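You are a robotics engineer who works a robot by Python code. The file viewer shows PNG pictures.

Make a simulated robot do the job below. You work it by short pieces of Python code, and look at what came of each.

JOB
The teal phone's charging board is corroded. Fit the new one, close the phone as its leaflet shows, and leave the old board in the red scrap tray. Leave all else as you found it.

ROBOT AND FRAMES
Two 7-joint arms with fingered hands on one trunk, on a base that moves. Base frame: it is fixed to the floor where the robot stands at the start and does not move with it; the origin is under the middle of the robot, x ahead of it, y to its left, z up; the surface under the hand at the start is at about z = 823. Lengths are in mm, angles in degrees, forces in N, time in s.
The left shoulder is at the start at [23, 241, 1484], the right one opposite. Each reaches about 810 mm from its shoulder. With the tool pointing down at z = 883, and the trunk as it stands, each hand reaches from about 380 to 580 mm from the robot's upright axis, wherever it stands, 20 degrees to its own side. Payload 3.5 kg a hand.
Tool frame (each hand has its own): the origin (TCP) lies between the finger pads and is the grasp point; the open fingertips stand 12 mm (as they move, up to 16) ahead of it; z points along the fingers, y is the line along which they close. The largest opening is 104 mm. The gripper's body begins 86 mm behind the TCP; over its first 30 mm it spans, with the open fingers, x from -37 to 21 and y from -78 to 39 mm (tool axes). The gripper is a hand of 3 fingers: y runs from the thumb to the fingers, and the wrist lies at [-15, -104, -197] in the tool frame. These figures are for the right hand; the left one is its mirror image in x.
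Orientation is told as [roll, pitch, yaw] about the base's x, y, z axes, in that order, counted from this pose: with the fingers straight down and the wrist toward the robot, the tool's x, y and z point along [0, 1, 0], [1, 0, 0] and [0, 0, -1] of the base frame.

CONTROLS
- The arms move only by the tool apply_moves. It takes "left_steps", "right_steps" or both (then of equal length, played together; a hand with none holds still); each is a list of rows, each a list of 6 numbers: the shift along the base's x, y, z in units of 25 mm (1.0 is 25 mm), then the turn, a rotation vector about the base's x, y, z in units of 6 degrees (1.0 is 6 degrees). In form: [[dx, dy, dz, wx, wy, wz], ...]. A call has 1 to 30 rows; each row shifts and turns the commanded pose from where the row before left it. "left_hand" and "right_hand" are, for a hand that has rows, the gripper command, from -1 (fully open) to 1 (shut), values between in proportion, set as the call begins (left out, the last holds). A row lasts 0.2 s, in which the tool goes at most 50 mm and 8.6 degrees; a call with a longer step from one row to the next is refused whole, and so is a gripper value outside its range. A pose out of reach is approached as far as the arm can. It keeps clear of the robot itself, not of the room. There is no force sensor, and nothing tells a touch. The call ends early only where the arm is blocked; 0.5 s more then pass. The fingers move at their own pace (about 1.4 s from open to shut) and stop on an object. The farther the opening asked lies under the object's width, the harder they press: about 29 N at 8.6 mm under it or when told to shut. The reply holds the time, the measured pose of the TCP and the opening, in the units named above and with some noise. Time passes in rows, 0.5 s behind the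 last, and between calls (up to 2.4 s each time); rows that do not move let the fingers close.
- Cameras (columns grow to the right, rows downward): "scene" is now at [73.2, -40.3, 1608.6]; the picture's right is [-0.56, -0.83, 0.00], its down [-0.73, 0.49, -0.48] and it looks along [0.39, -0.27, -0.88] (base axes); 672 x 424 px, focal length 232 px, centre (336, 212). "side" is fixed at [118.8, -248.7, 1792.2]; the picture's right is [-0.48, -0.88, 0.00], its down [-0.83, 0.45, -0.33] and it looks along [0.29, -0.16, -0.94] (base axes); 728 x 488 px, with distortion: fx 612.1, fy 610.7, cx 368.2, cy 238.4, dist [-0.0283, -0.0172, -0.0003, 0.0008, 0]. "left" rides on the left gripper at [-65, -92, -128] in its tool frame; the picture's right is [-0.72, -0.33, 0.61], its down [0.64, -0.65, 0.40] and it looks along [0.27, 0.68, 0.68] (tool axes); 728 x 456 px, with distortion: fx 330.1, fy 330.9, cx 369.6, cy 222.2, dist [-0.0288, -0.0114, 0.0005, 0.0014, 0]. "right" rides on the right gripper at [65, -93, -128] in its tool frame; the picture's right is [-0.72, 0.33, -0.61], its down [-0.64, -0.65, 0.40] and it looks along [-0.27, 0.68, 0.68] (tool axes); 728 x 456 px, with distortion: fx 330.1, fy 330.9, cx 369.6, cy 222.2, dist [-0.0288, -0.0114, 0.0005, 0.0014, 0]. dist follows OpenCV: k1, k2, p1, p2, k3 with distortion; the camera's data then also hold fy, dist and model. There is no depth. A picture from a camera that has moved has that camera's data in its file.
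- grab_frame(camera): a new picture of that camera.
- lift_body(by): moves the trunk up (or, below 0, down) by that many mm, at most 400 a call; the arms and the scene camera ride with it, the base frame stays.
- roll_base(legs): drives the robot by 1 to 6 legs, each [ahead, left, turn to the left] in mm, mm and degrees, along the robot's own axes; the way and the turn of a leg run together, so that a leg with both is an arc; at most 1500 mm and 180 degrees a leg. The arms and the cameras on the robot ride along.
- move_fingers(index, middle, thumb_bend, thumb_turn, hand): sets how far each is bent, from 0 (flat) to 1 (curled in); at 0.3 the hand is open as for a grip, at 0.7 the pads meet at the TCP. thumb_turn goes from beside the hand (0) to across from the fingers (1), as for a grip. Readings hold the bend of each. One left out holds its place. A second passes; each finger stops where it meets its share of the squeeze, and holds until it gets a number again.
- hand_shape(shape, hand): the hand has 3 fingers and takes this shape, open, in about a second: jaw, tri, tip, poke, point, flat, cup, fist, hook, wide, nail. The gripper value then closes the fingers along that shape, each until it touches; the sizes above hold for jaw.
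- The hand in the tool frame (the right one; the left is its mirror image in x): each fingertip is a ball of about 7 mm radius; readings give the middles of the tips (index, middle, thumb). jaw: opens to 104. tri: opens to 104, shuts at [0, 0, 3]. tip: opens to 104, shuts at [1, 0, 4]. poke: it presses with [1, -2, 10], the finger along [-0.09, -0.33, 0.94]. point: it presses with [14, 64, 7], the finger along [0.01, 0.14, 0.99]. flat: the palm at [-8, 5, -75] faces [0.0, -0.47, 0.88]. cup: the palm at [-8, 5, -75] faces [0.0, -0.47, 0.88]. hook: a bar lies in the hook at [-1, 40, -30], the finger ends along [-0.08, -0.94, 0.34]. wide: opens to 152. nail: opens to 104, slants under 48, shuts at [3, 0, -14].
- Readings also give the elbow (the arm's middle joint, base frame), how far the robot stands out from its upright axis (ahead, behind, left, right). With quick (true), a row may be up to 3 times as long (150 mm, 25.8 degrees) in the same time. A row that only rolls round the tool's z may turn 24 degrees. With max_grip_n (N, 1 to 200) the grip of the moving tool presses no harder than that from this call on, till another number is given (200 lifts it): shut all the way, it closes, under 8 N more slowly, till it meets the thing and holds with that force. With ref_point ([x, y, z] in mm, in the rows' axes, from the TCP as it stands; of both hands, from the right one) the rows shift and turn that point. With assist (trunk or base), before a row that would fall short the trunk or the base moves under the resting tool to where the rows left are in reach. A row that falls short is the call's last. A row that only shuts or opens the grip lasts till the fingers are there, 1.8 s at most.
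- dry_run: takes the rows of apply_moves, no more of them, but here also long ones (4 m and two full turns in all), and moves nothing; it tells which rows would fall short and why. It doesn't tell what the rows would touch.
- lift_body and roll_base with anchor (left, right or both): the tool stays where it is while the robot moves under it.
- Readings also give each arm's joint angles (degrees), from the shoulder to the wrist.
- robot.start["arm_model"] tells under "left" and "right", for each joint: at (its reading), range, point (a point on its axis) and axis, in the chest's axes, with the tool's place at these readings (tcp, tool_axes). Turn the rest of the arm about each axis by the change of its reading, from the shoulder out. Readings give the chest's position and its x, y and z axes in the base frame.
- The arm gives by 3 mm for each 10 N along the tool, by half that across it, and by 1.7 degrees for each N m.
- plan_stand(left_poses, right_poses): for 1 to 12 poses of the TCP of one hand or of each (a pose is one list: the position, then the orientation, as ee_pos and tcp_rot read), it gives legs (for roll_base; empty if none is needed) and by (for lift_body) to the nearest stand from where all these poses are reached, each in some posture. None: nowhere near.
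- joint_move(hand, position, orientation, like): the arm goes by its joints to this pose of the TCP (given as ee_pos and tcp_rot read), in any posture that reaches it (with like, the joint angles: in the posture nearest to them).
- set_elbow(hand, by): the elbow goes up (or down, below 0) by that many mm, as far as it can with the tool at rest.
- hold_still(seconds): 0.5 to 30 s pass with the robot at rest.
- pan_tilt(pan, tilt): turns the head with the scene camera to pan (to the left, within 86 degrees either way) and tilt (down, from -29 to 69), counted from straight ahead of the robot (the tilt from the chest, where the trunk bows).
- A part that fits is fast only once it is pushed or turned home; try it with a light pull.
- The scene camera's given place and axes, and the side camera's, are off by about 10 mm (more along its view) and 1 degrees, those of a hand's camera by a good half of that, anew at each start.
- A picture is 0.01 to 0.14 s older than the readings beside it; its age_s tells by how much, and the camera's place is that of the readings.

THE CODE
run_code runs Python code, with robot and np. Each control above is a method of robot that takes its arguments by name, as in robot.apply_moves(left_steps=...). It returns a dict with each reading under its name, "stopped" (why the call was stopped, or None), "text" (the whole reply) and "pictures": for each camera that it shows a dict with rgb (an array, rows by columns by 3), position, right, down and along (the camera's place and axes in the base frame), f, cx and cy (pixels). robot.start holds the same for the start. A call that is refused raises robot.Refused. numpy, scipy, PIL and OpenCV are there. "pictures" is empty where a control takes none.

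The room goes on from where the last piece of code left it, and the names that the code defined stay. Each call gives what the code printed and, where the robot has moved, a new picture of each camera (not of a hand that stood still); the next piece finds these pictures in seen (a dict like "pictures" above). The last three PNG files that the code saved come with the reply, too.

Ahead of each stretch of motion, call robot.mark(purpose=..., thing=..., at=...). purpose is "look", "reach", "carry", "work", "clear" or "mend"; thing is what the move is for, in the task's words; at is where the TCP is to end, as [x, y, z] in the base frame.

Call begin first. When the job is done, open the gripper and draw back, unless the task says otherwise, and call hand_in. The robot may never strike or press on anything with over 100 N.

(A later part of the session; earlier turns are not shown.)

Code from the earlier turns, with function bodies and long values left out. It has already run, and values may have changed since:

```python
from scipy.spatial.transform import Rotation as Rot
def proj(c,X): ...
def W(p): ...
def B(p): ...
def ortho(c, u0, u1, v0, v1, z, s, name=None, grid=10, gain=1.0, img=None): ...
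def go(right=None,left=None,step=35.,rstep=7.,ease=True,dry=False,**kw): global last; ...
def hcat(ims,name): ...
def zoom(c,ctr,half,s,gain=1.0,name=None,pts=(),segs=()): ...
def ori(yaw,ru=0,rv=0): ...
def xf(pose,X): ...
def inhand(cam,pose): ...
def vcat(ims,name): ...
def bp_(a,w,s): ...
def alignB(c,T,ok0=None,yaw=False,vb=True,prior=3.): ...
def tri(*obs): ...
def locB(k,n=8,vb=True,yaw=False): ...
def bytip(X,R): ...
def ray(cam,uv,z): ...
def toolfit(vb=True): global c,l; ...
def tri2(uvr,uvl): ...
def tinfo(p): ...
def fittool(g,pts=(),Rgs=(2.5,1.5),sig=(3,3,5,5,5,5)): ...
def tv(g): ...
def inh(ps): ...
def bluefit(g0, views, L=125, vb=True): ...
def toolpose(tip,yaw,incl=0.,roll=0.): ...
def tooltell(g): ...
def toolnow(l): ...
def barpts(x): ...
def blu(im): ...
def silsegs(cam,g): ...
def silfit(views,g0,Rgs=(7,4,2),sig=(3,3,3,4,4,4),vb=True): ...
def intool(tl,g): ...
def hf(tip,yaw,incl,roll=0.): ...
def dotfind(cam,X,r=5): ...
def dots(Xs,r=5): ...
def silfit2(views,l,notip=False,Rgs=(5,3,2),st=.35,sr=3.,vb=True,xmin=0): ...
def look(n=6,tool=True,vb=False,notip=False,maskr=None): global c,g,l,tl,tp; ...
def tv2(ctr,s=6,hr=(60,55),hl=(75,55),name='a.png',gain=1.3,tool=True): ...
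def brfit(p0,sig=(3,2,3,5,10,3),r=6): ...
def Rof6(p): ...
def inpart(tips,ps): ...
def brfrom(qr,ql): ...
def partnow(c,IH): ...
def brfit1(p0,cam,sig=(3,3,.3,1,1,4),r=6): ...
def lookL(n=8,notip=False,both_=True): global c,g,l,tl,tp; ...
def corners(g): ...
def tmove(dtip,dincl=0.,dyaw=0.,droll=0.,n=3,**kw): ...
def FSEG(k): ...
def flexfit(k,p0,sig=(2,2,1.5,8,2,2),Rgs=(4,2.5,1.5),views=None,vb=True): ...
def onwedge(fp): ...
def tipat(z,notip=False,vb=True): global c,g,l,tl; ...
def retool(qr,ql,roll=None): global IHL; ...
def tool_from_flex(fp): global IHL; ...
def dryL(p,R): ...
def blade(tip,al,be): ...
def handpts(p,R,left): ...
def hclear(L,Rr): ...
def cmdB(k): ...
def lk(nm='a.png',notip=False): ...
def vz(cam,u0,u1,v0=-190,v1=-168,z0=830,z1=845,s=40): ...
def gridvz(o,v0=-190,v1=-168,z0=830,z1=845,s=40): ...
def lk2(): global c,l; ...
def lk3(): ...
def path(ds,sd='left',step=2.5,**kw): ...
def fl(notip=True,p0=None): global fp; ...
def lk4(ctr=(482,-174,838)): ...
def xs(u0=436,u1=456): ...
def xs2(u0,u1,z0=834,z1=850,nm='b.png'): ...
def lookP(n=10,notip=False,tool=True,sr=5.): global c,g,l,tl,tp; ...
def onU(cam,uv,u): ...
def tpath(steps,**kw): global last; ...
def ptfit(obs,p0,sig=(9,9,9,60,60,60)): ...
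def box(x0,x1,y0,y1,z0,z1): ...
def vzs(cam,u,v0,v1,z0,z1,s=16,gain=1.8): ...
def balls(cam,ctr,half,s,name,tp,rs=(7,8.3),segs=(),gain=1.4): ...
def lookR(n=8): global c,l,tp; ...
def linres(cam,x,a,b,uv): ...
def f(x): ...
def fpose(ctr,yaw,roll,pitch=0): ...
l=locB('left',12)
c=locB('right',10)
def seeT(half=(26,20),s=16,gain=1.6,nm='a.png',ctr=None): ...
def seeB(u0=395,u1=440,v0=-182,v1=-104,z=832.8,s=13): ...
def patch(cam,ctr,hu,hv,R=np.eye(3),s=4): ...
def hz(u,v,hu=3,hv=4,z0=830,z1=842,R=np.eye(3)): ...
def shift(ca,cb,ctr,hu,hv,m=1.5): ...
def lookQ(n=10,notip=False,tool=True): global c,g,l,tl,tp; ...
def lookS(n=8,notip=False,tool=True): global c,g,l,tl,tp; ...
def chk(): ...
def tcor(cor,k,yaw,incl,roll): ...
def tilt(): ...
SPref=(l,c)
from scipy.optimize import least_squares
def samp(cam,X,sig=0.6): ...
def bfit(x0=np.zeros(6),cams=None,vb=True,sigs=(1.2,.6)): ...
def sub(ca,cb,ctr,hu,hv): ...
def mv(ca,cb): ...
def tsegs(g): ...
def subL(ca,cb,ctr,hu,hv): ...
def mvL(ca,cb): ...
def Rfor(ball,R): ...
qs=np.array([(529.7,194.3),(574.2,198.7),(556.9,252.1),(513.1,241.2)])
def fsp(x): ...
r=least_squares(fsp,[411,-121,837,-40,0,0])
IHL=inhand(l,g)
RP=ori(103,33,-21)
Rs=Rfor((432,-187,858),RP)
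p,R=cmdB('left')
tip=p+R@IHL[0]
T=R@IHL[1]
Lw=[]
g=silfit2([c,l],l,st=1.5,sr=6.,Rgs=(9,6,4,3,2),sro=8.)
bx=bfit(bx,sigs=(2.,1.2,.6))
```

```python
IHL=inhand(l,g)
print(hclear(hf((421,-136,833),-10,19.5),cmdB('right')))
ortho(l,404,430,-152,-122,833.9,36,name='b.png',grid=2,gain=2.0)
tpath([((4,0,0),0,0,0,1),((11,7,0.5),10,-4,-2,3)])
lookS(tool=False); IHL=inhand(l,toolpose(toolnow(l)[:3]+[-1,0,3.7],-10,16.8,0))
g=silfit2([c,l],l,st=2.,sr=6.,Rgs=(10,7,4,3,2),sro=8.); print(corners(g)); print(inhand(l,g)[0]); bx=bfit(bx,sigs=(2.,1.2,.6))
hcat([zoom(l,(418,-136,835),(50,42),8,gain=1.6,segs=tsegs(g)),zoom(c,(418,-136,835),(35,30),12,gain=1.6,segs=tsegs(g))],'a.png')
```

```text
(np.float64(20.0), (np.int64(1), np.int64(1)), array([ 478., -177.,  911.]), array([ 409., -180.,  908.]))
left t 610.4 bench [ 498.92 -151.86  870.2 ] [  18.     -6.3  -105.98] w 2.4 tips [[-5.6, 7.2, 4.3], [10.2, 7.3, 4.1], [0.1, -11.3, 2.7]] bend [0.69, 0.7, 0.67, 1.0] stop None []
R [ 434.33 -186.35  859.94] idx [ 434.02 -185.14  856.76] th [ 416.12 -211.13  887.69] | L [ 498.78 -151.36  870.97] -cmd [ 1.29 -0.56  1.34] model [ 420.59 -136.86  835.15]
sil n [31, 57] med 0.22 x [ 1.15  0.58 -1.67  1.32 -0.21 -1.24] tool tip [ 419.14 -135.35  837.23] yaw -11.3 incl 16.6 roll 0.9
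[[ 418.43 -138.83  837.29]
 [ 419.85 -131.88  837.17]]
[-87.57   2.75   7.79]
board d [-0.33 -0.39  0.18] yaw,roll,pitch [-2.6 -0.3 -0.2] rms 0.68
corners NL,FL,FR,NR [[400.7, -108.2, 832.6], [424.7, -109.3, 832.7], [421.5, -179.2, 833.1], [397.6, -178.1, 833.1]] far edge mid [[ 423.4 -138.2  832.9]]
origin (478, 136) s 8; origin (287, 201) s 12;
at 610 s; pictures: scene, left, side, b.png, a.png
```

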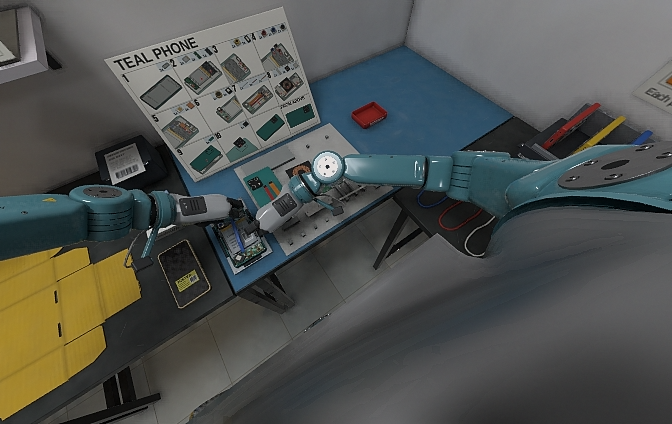

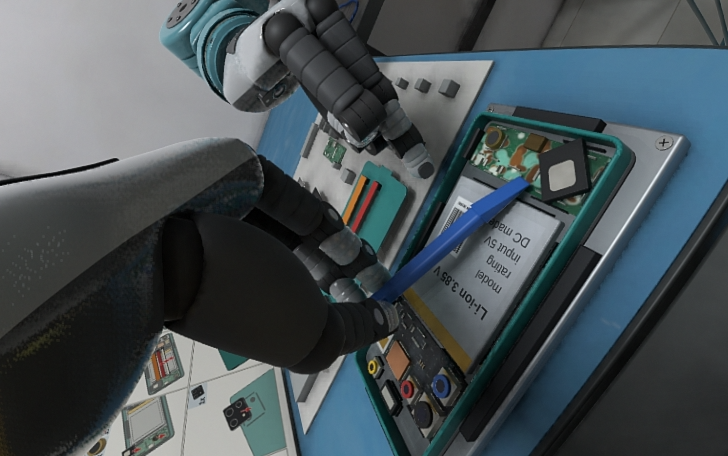

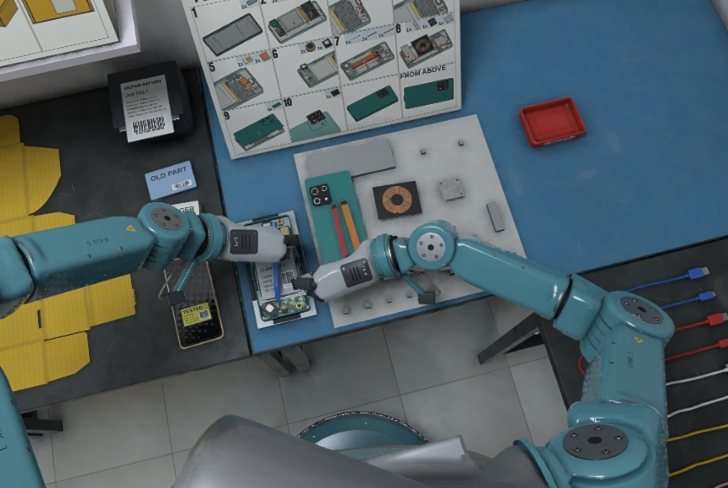

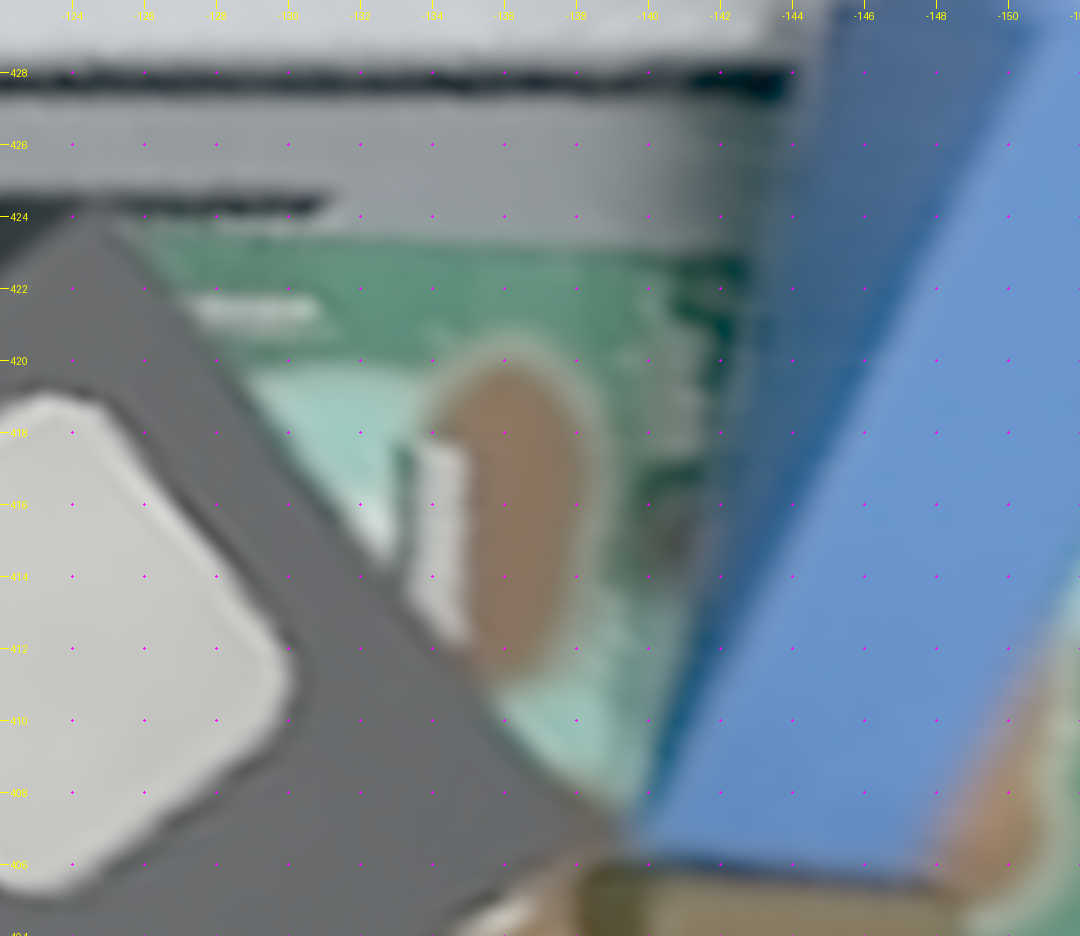

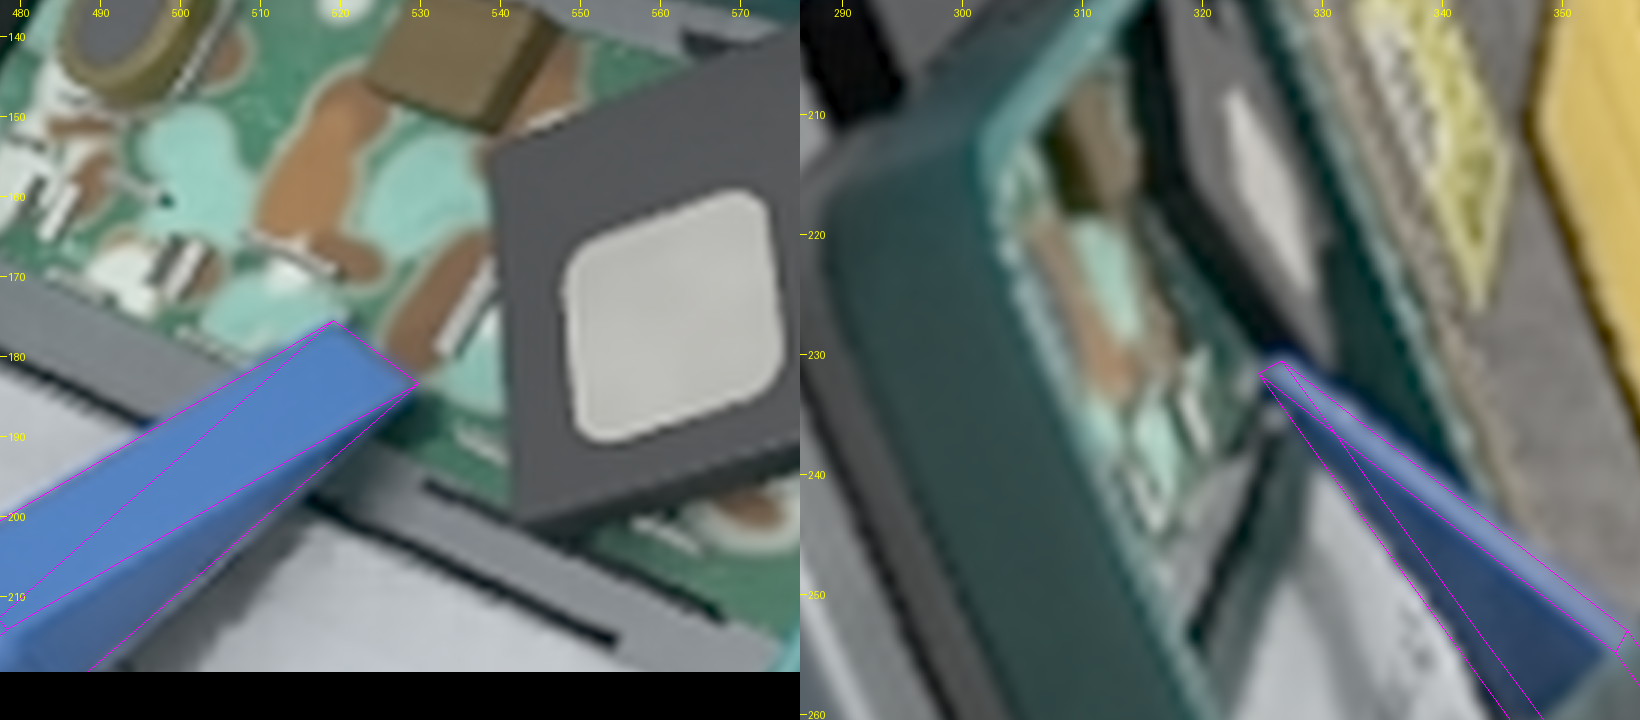

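```python
IHL=inhand(l,g); IHF=IHL
tpath([((1.0,-0.4,-3.0),1.5,0,0,1),((0,0,-2.8),0,0,0,2),((-2.6,0.4,0),0,0,0,2)])
lookS(tool=False); g=silfit2([c,l],l,st=1.5,sr=6.,Rgs=(9,6,4,3,2),sro=8.); print(corners(g)); print(inhand(l,g)[0]); bx=bfit(bx,sigs=(2.,1.2,.6))
hcat([zoom(l,(418,-136,835),(36,30),11,gain=1.6,segs=tsegs(g)),zoom(c,(418,-136,835),(28,24),14,gain=1.6,segs=tsegs(g))],'a.png')
```

```text
left t 611.7 bench [ 495.28 -151.38  866.5 ] [  19.6    -6.1  -106.08] w 2.4 tips [[-5.6, 7.2, 4.3], [10.2, 7.3, 4.1], [0.1, -11.3, 2.7]] bend [0.69, 0.7, 0.67, 1.0] stop None []
R [ 434.55 -186.59  859.92] idx [ 434.24 -185.38  856.74] th [ 416.34 -211.36  887.67] | L [ 496.53 -151.57  866.95] -cmd [ 1.53 -0.96  1.01] model [ 417.96 -135.64  830.76]
sil n [27, 58] med 0.22 x [-0.22 -0.49  0.84  3.06 -0.69 -0.18] tool tip [ 417.65 -134.91  832.69] yaw -11.6 incl 17.7 roll 3.6
[[ 416.87 -138.37  832.92]
 [ 418.43 -131.46  832.47]]
[-87.38   2.35   5.75]
board d [-0.33 -0.3   0.25] yaw,roll,pitch [-2.6 -0.4 -0.1] rms 0.69
corners NL,FL,FR,NR [[400.7, -108.1, 832.7], [424.7, -109.2, 832.7], [421.5, -179.1, 833.2], [397.6, -178.0, 833.2]] far edge mid [[ 423.4 -138.2  832.9]]
origin (482, 146) s 11; origin (294, 207) s 14;
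at 612 s; pictures: scene, left, side, a.png
```

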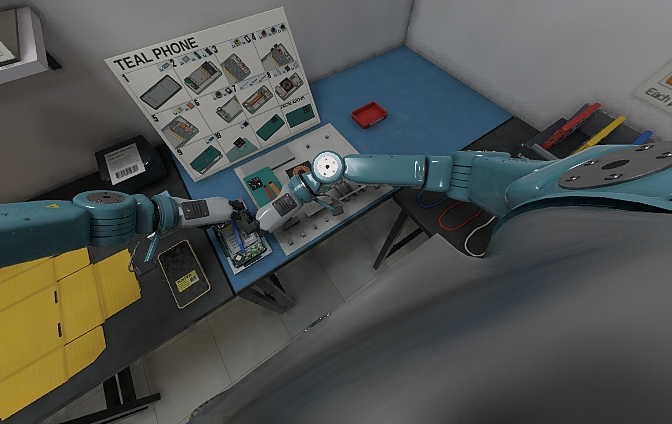

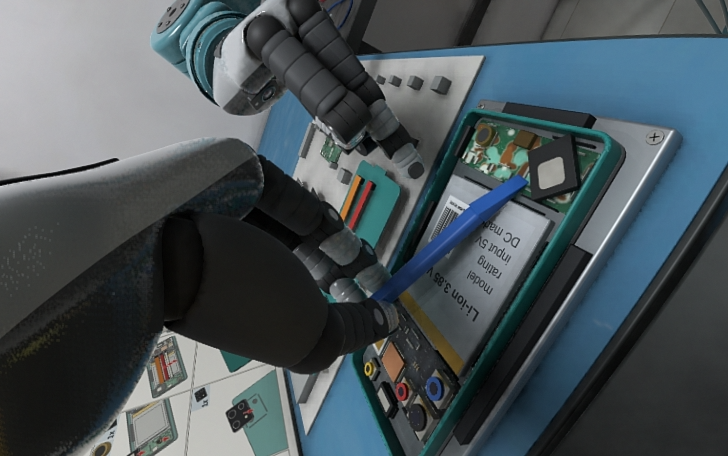

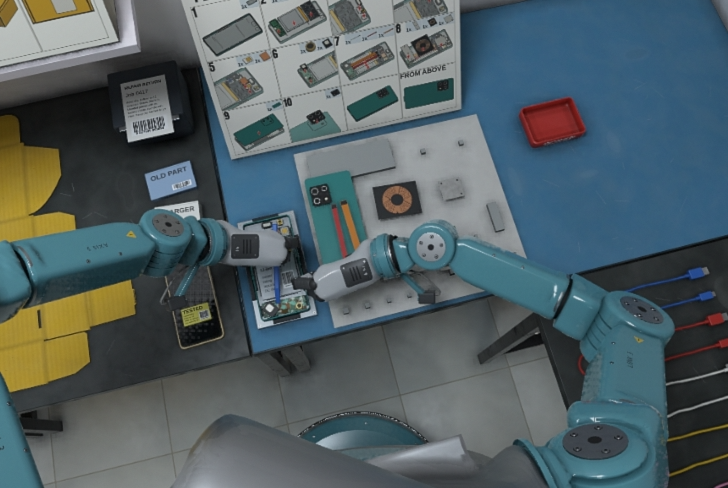

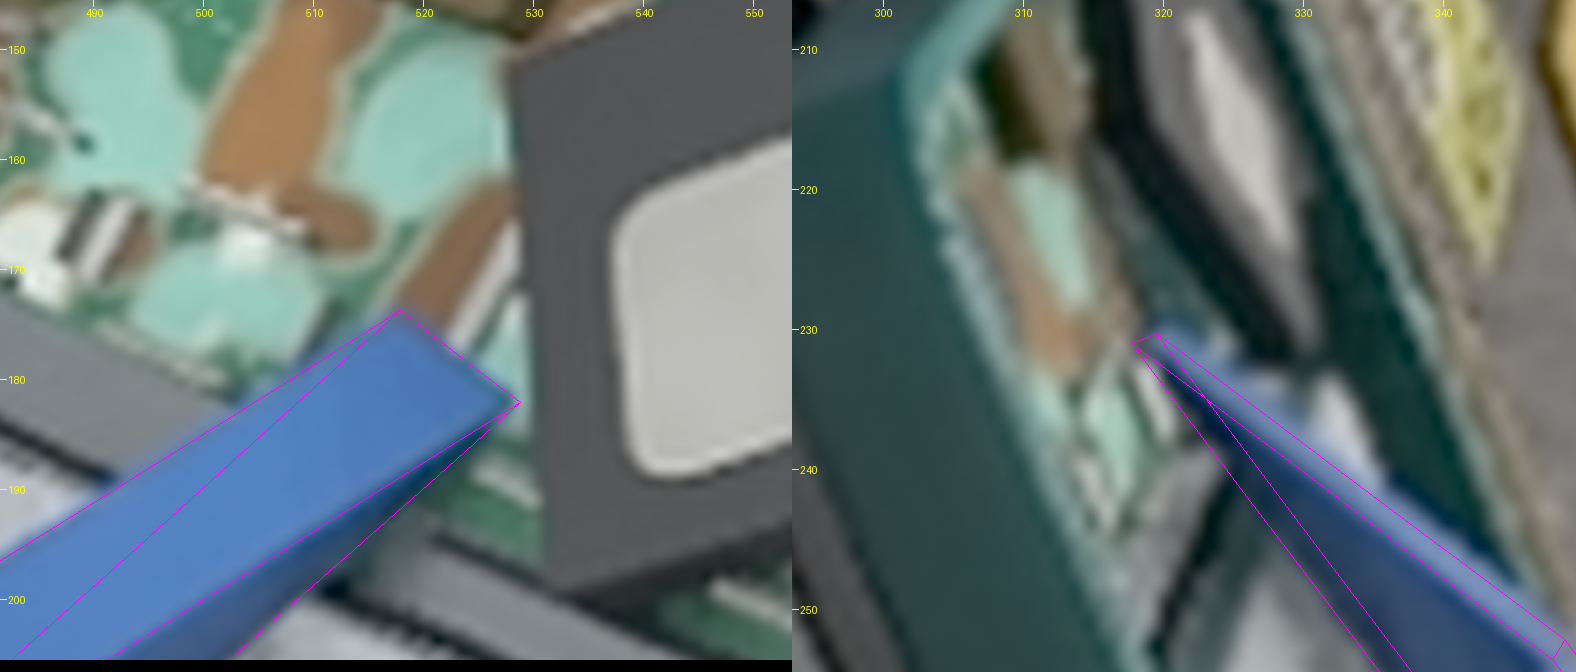

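```python
IHL=inhand(l,g)
tpath([((-0.8,0.15,0),-1,0,0,1),((-0.4,0.1,2.0),-11,0,-2,5)])
lookS(tool=False); g=silfit2([c,l],l,st=1.5,sr=6.,Rgs=(9,6,4,3,2),sro=8.); print(corners(g)); print(inhand(l,g)[0]); b0=bfit(bx,sigs=(2.,1.2,.6)); b1=bfit(np.r_[bx[:2],1.3,bx[3:5],-6],sigs=(1.2,.6))
hcat([zoom(l,(414,-140,835),(60,50),7,gain=1.6,segs=tsegs(g)),zoom(c,(414,-140,835),(35,30),12,gain=1.6,segs=tsegs(g))],'a.png')
```

```text
left t 613.3 bench [ 499.45 -153.07  850.7 ] [   7.6    -5.2  -104.48] w 3.6 tips [[-5.6, 7.2, 4.3], [10.2, 7.3, 4.1], [-0.7, -11.4, 1.9]] bend [0.69, 0.7, 0.67, 1.0] stop None []
R [ 434.54 -186.63  860.06] idx [ 434.23 -185.43  856.88] th [ 416.31 -211.4   887.81] | L [ 498.77 -153.11  852.02] -cmd [-0.18 -1.42  1.62] model [ 414.69 -135.3   835.08]
sil n [48, 60] med 0.23 x [ 0.42 -0.32  0.07 -3.65  0.22  0.7 ] tool tip [ 414.21 -135.83  834.73] yaw -10.8 incl 6.0 roll -1.6
[[ 413.55 -139.32  834.63]
 [ 414.86 -132.34  834.83]]
[-87.76   2.95   6.1 ]
board d [-0.23 -0.15  0.24] yaw,roll,pitch [-2.8 -0.9 -0.2] rms 0.65
corners NL,FL,FR,NR [[400.9, -107.9, 832.4], [424.9, -109.1, 832.4], [421.5, -179.0, 833.5], [397.5, -177.8, 833.5]] far edge mid [[ 423.5 -138.   832.9]]
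board d [-0.22 -0.25  0.42] yaw,roll,pitch [-3.1 -1.  -2.9] rms 0.73
corners NL,FL,FR,NR [[401.2, -108.0, 831.9], [425.1, -109.3, 833.1], [421.3, -179.1, 834.3], [397.4, -177.9, 833.1]] far edge mid [[ 423.5 -138.2  833.6]]
origin (456, 123) s 7; origin (284, 197) s 12;
at 613 s; pictures: scene, left, side, a.png
```

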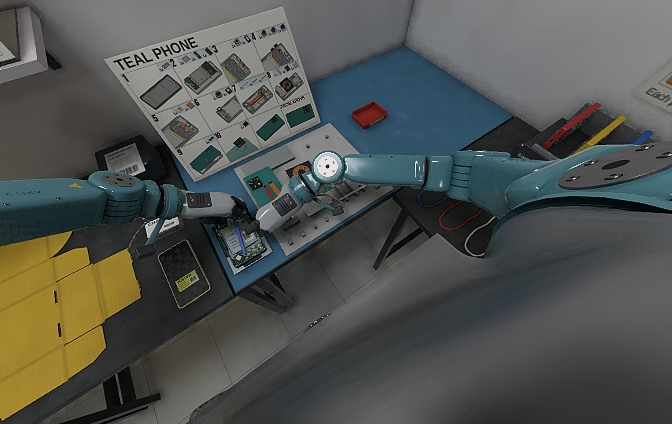

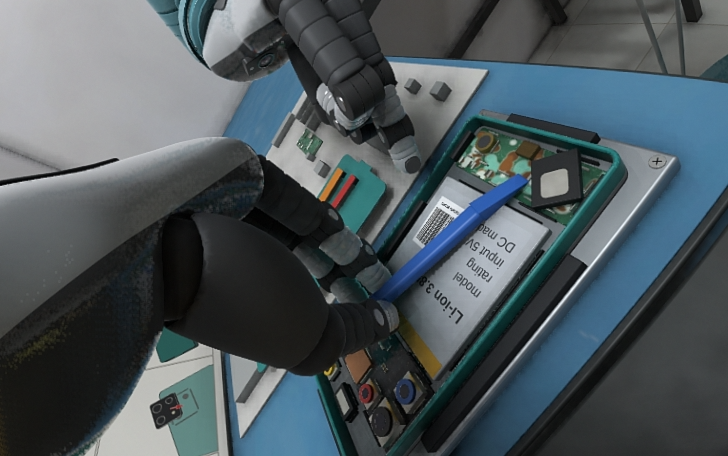

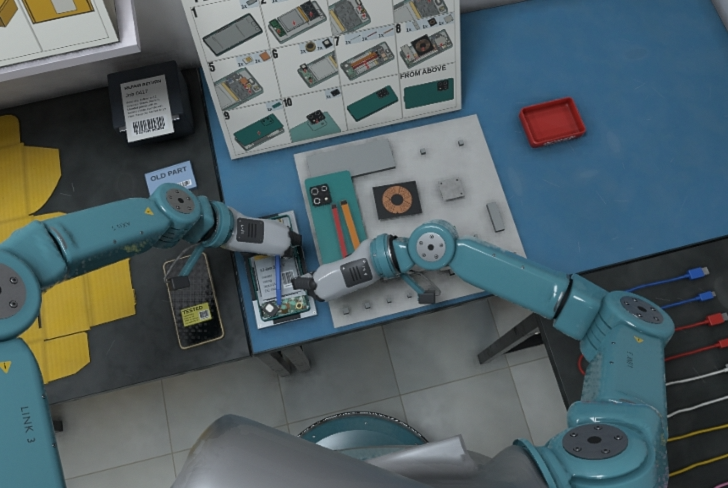

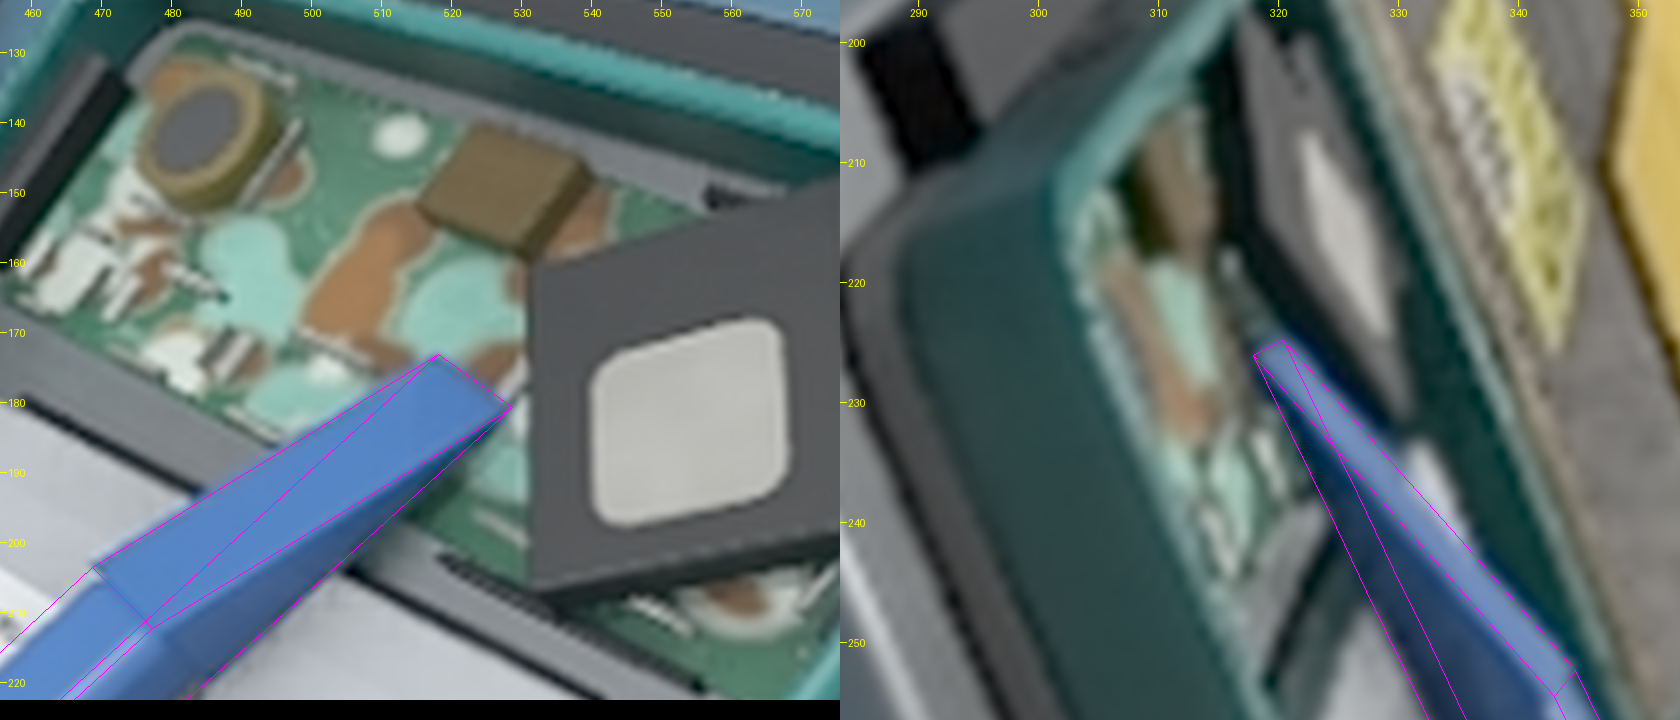

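```python
print(B(l['position']),B(c['position']),B(SPref[0]['position']),B(SPref[1]['position']))
hcat([zoom(l,(411,-179,835),(30,30),13,gain=2.4),zoom(SPref[0],(411,-179,835),(30,30),13,gain=2.4)],'a.png')
hcat([zoom(c,(411,-108,835),(22,22),18,gain=2.6),zoom(SPref[1],(411,-108,835),(22,22),18,gain=2.6)],'b.png')
hcat([zoom(l,(411,-108,835),(36,36),11,gain=2.4),zoom(SPref[0],(411,-108,835),(36,36),11,gain=2.4)],'c.png')
```

```text
[443.71 -41.61 956.08] [ 367.53 -348.56  887.62] [375.91 -50.22 949.39] [ 360.21 -407.59  982.85]
origin (433, 115) s 13; origin (457, 80) s 13; origin (301, 189) s 18; origin (300, 123) s 18; origin (552, 158) s 11; origin (594, 133) s 11;
at 613 s; pictures: a.png, b.png, c.png
```

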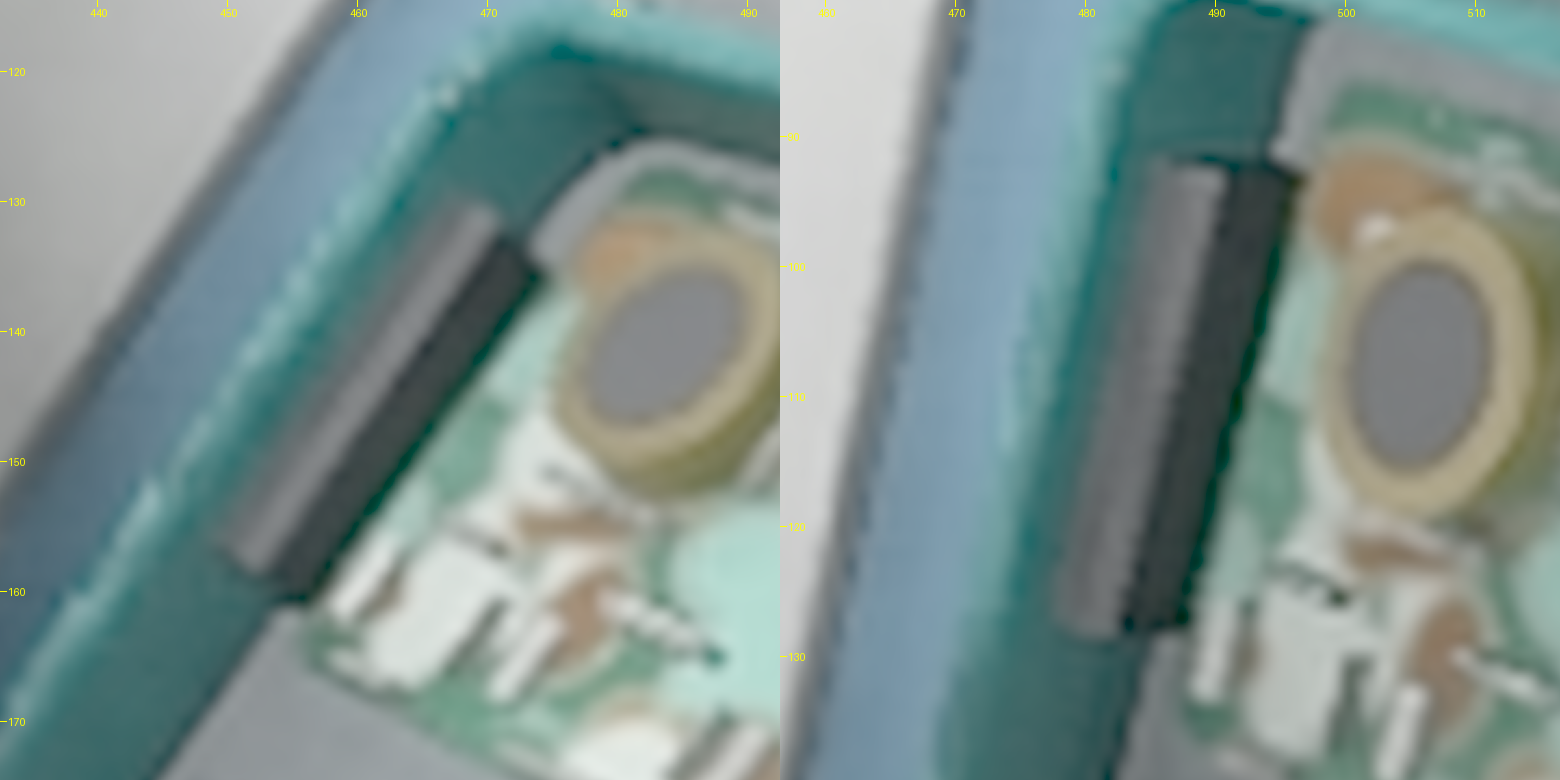

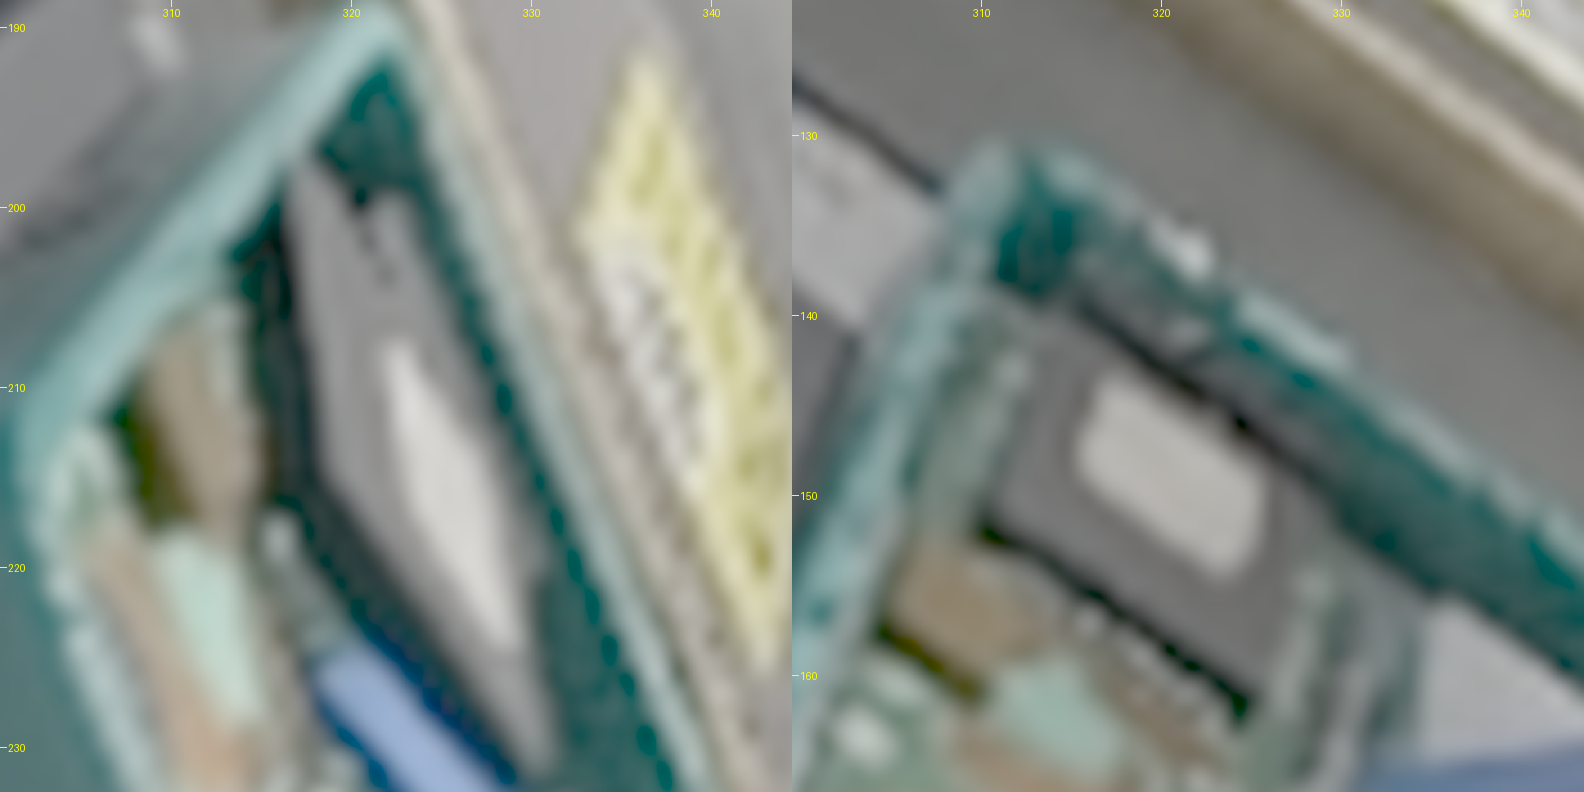

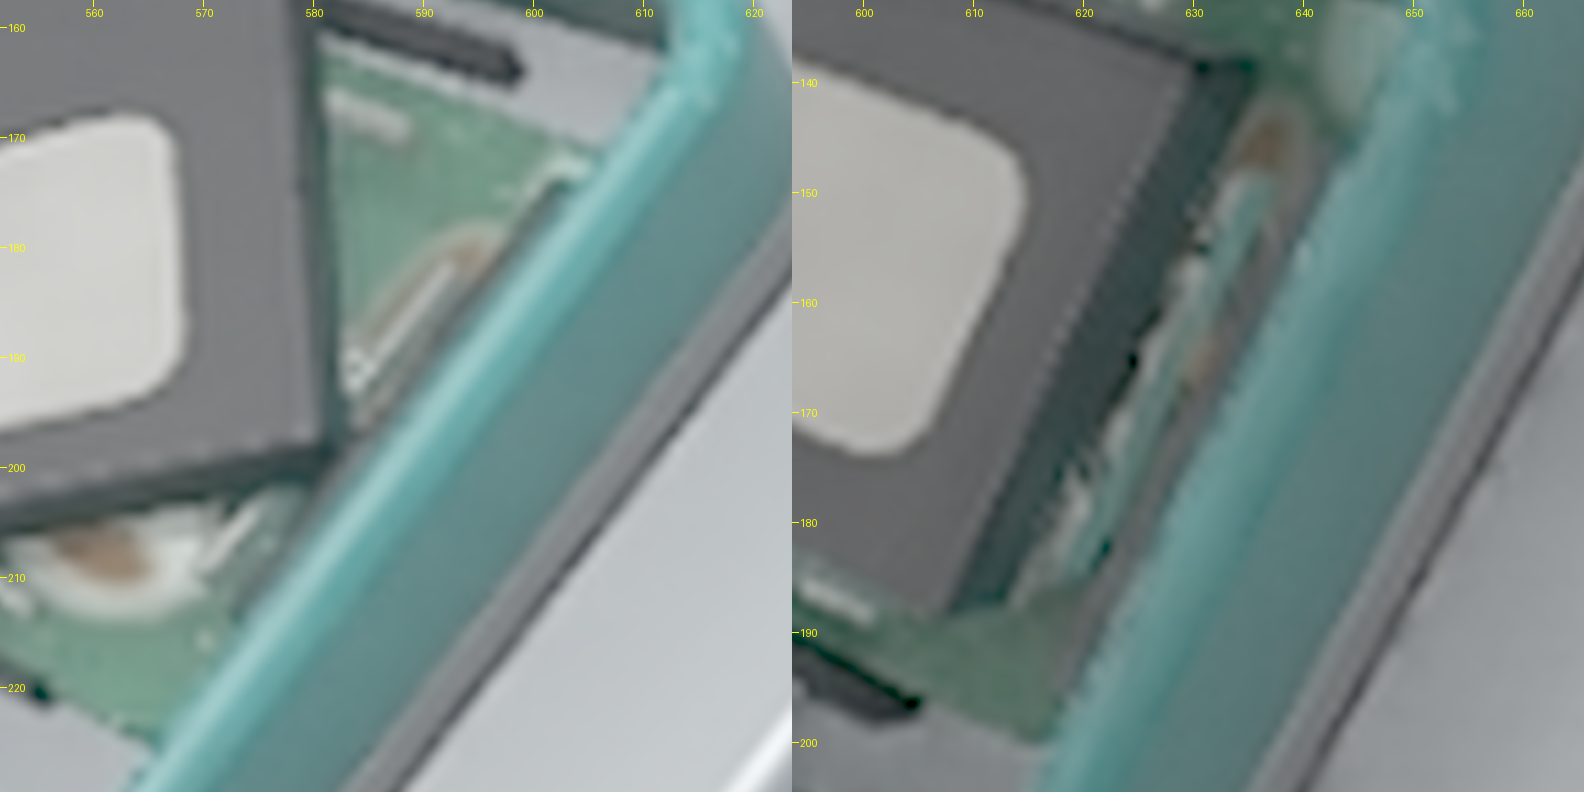

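```python
def rayv(cam,uv,v):
    o=B(cam['position']); p=ray(cam,uv,830.); return o+(p-o)*(v-o[1])/(p[1]-o[1])
for cam,pts in ((SPref[0],dict(foot=(494.6,91.0),outer=(486.1,92.2),inner=(491.0,92.4),bot=(496.3,93.0),foot2=(484.6,129.0),outer2=(478.0,128.0),inner2=(482.8,128.2),bot2=(487.7,127.5))),
                (l,dict(foot=(472.6,133.2),outer=(467.3,128.9),inner=(470.7,131.8),bot=(474.2,135.2),foot2=(453.3,161.5),outer2=(449.0,155.5),inner2=(452.4,158.2),bot2=(456.0,160.6)))):
    for sfx in ('','2'):
        f=ray(cam,pts['foot'+sfx],831.7); o=rayv(cam,pts['outer'+sfx],f[1]); i=ray(cam,pts['inner'+sfx],o[2]); b=rayv(cam,pts['bot'+sfx],i[1])
        print(f,o,i,b)
hcat([ortho(SPref[0],395,432,-188,-170,837.0,26,grid=2,gain=2.4),ortho(l,395,432,-188,-170,837.0,26,grid=2,gain=2.4)],'a.png')
hcat([ortho(SPref[0],395,432,-116,-98,837.0,26,grid=2,gain=2.4),ortho(l,395,432,-116,-98,837.0,26,grid=2,gain=2.4),ortho(SPref[1],395,432,-116,-98,837.0,26,grid=2,gain=2.4)],'b.png')
```

```text
[ 402.73 -180.91  831.7 ] [ 403.27 -180.91  836.59] [ 402.67 -177.59  836.59] [ 402.94 -177.59  833.39]
[ 421.17 -181.33  831.7 ] [ 420.47 -181.33  836.02] [ 419.53 -177.9   836.02] [ 419.31 -177.9   833.08]
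[ 402.19 -181.97  831.7 ] [ 402.49 -181.97  836.5 ] [ 403.41 -178.4   836.5 ] [ 403.42 -178.4   833.14]
[ 420.16 -181.9   831.7 ] [ 419.17 -181.9   836.66] [ 419.73 -178.38  836.66] [ 419.5  -178.38  833.6 ]
at 613 s; pictures: a.png, b.png
```

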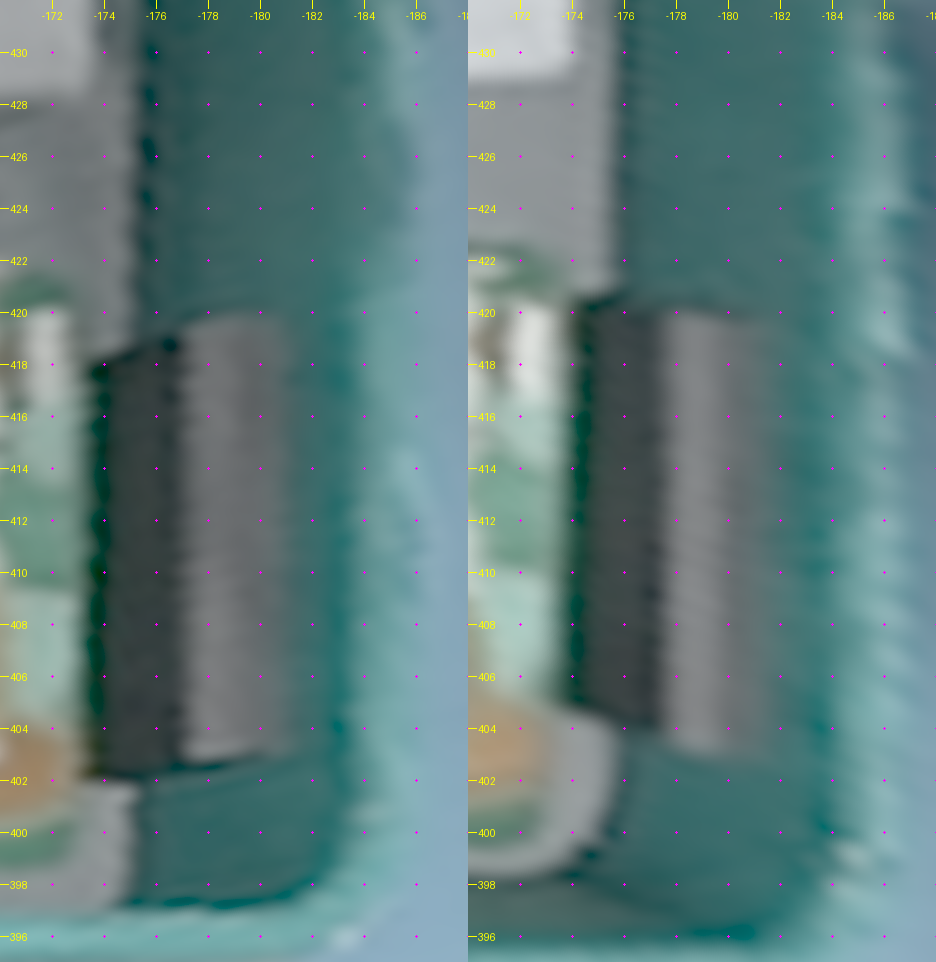

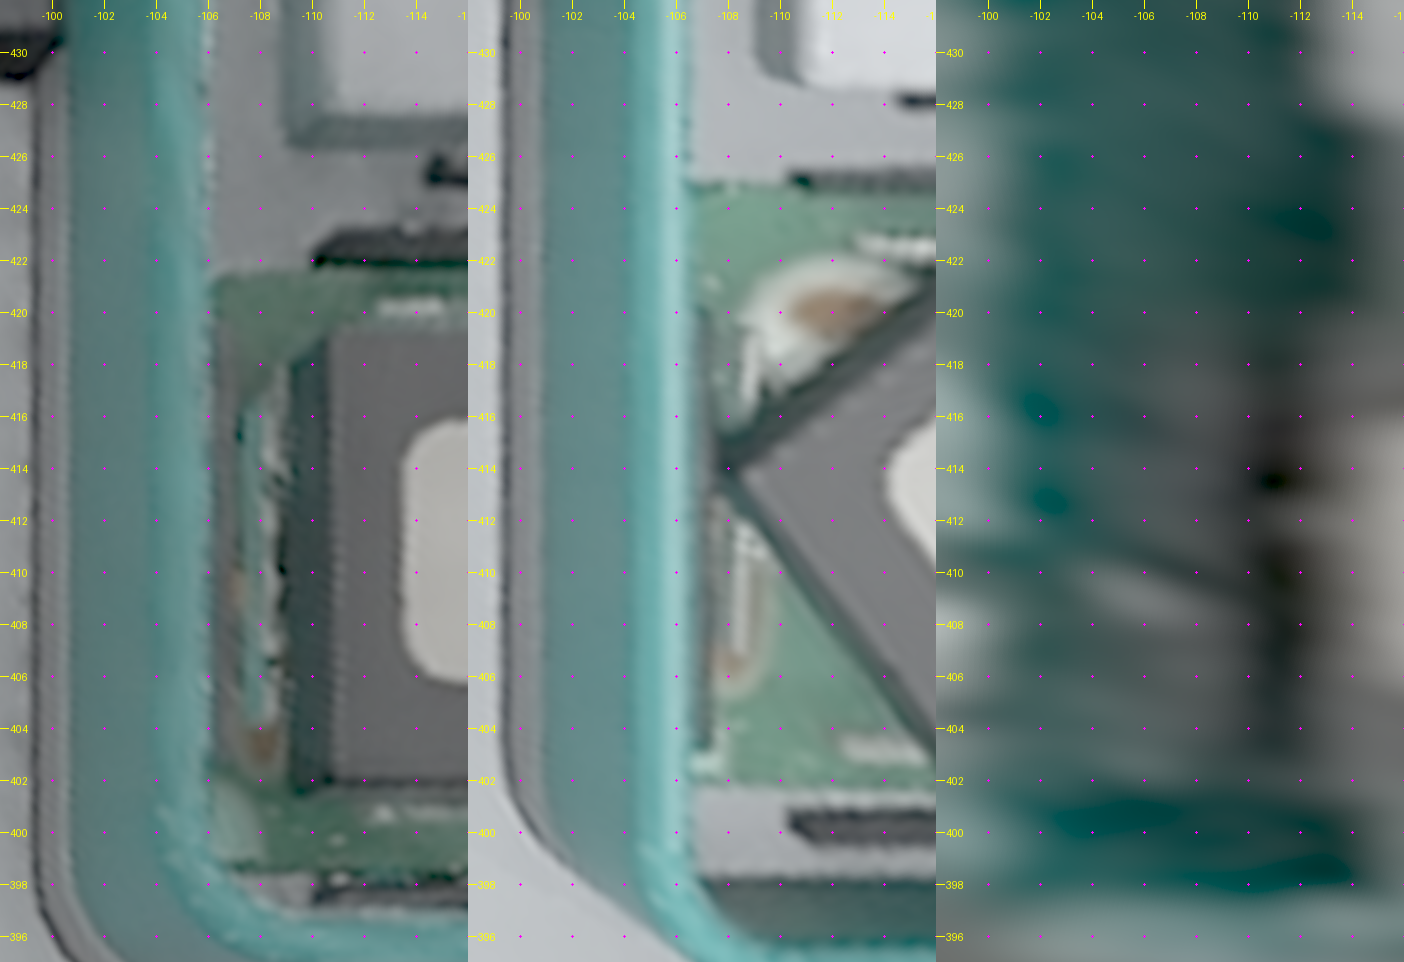

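```python
hcat([zoom(l,(398.7,-116,832.5),(18,14),22,gain=2.4),zoom(l,(424.6,-116,832.5),(18,14),22,gain=2.4)],'a.png')
hcat([zoom(l,(398,-174,832.5),(18,14),22,gain=2.4),zoom(l,(399,-132,832.5),(18,14),22,gain=2.4)],'b.png')
```

```text
origin (573, 148) s 22; origin (531, 204) s 22; origin (469, 115) s 22; origin (537, 138) s 22;
at 613 s; pictures: a.png, b.png
```

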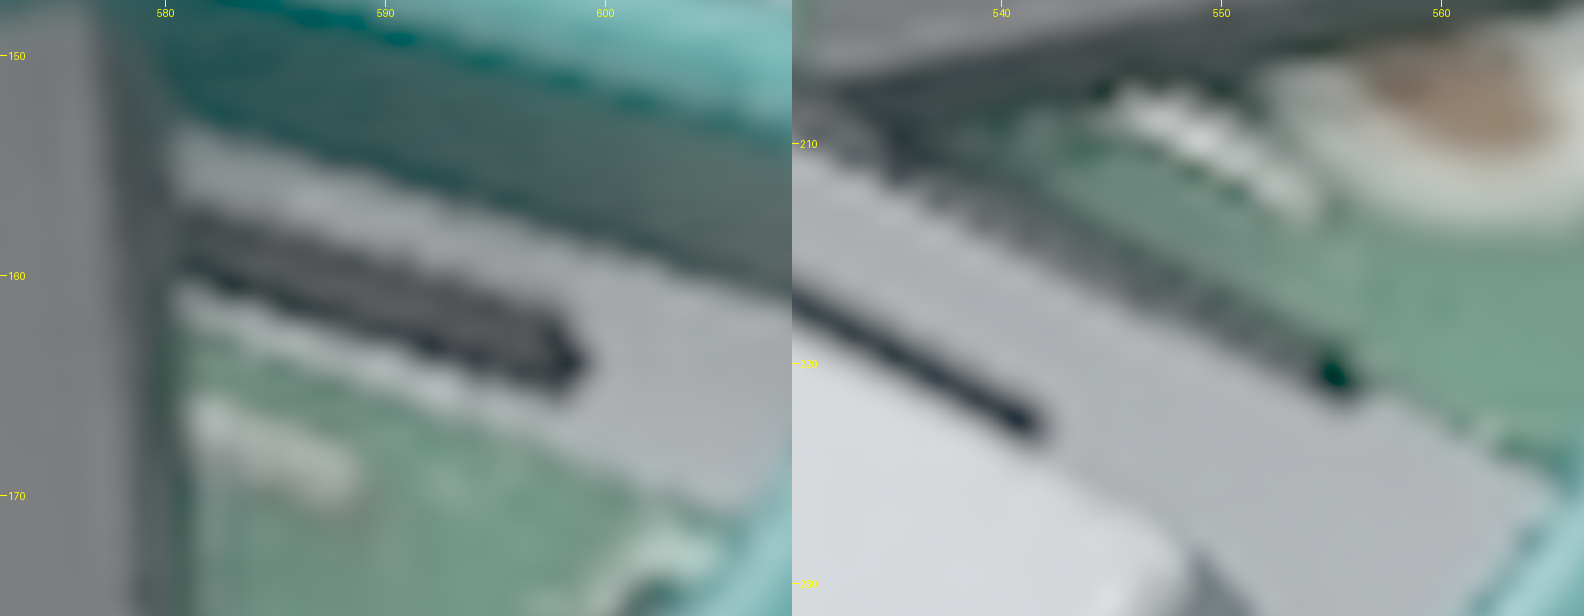

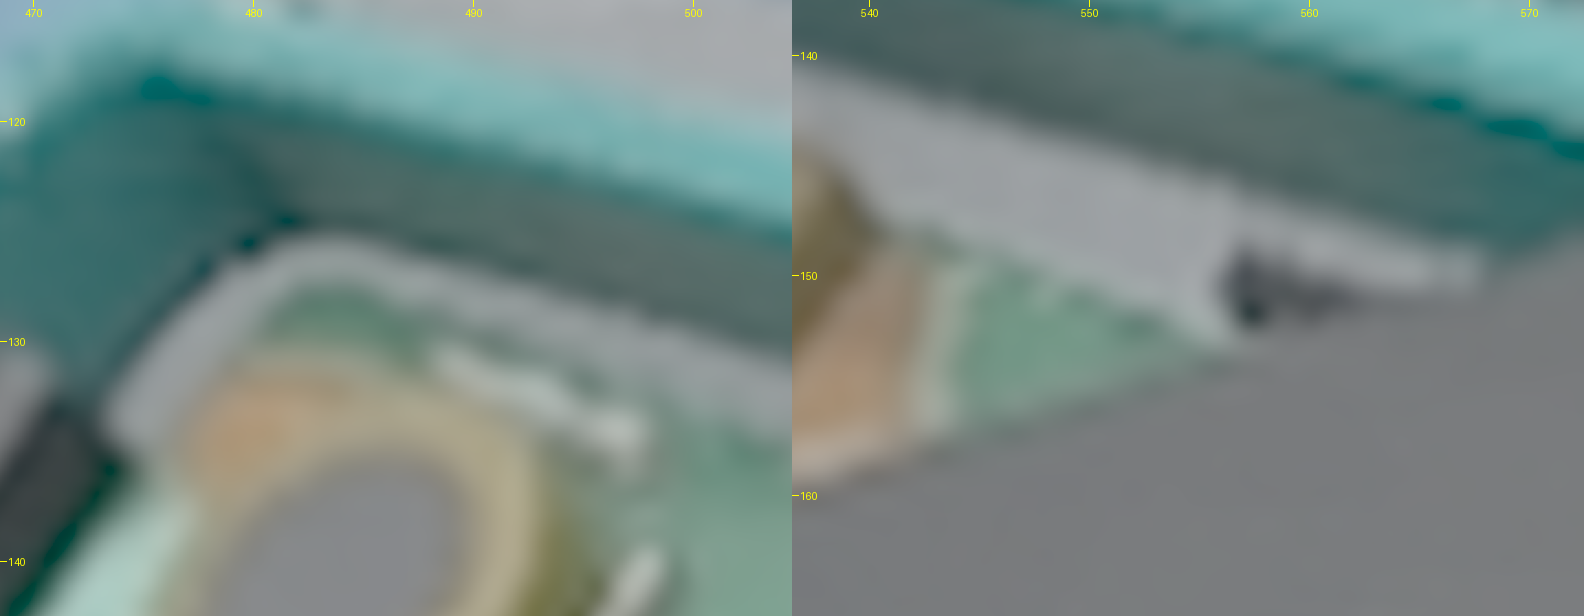

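```python
cRef=c; lRef=l
IHL=inhand(l,g)
tpath([((1.8,0,-2.3),12,0,0,3)])
lookS(tool=False); g=silfit2([c,l],l,st=1.5,sr=6.,Rgs=(9,6,4,3,2),sro=8.); print(corners(g)); print(inhand(l,g)[0]); mv(cRef,c)
hcat([zoom(l,(416,-136,835),(36,30),11,gain=1.6,segs=tsegs(g)),zoom(c,(416,-136,835),(28,24),14,gain=1.6,segs=tsegs(g))],'a.png')
```

```text
left t 614.4 bench [ 496.61 -150.93  865.8 ] [  19.5    -4.   -105.18] w 3.6 tips [[-5.6, 7.2, 4.3], [10.2, 7.3, 4.1], [-0.7, -11.4, 1.9]] bend [0.69, 0.7, 0.67, 1.0] stop None []
R [ 434.4  -186.48  859.84] idx [ 434.08 -185.27  856.66] th [ 416.2  -211.26  887.59] | L [ 496.57 -151.1   867.13] -cmd [ 1.12 -0.4   1.43] model [ 417.27 -135.07  832.44]
sil n [27, 58] med 0.20 x [ 0.05 -0.07  0.02 -0.14 -1.11  0.  ] tool tip [ 416.62 -134.93  834.19] yaw -10.6 incl 16.8 roll -1.6
[[ 416.   -138.42  834.09]
 [ 417.24 -131.43  834.29]]
[-87.81   3.12   4.24]
bg [0.17 0.42] {'far': [0.12, -0.09], 'mid': [0.09, -0.08], 'near': [-0.01, 0.22], 'spk': [-0.19, -0.04], 'mot': [-0.03, -0.07]}
origin (484, 142) s 11; origin (293, 204) s 14;
at 614 s; pictures: scene, left, side, a.png
```

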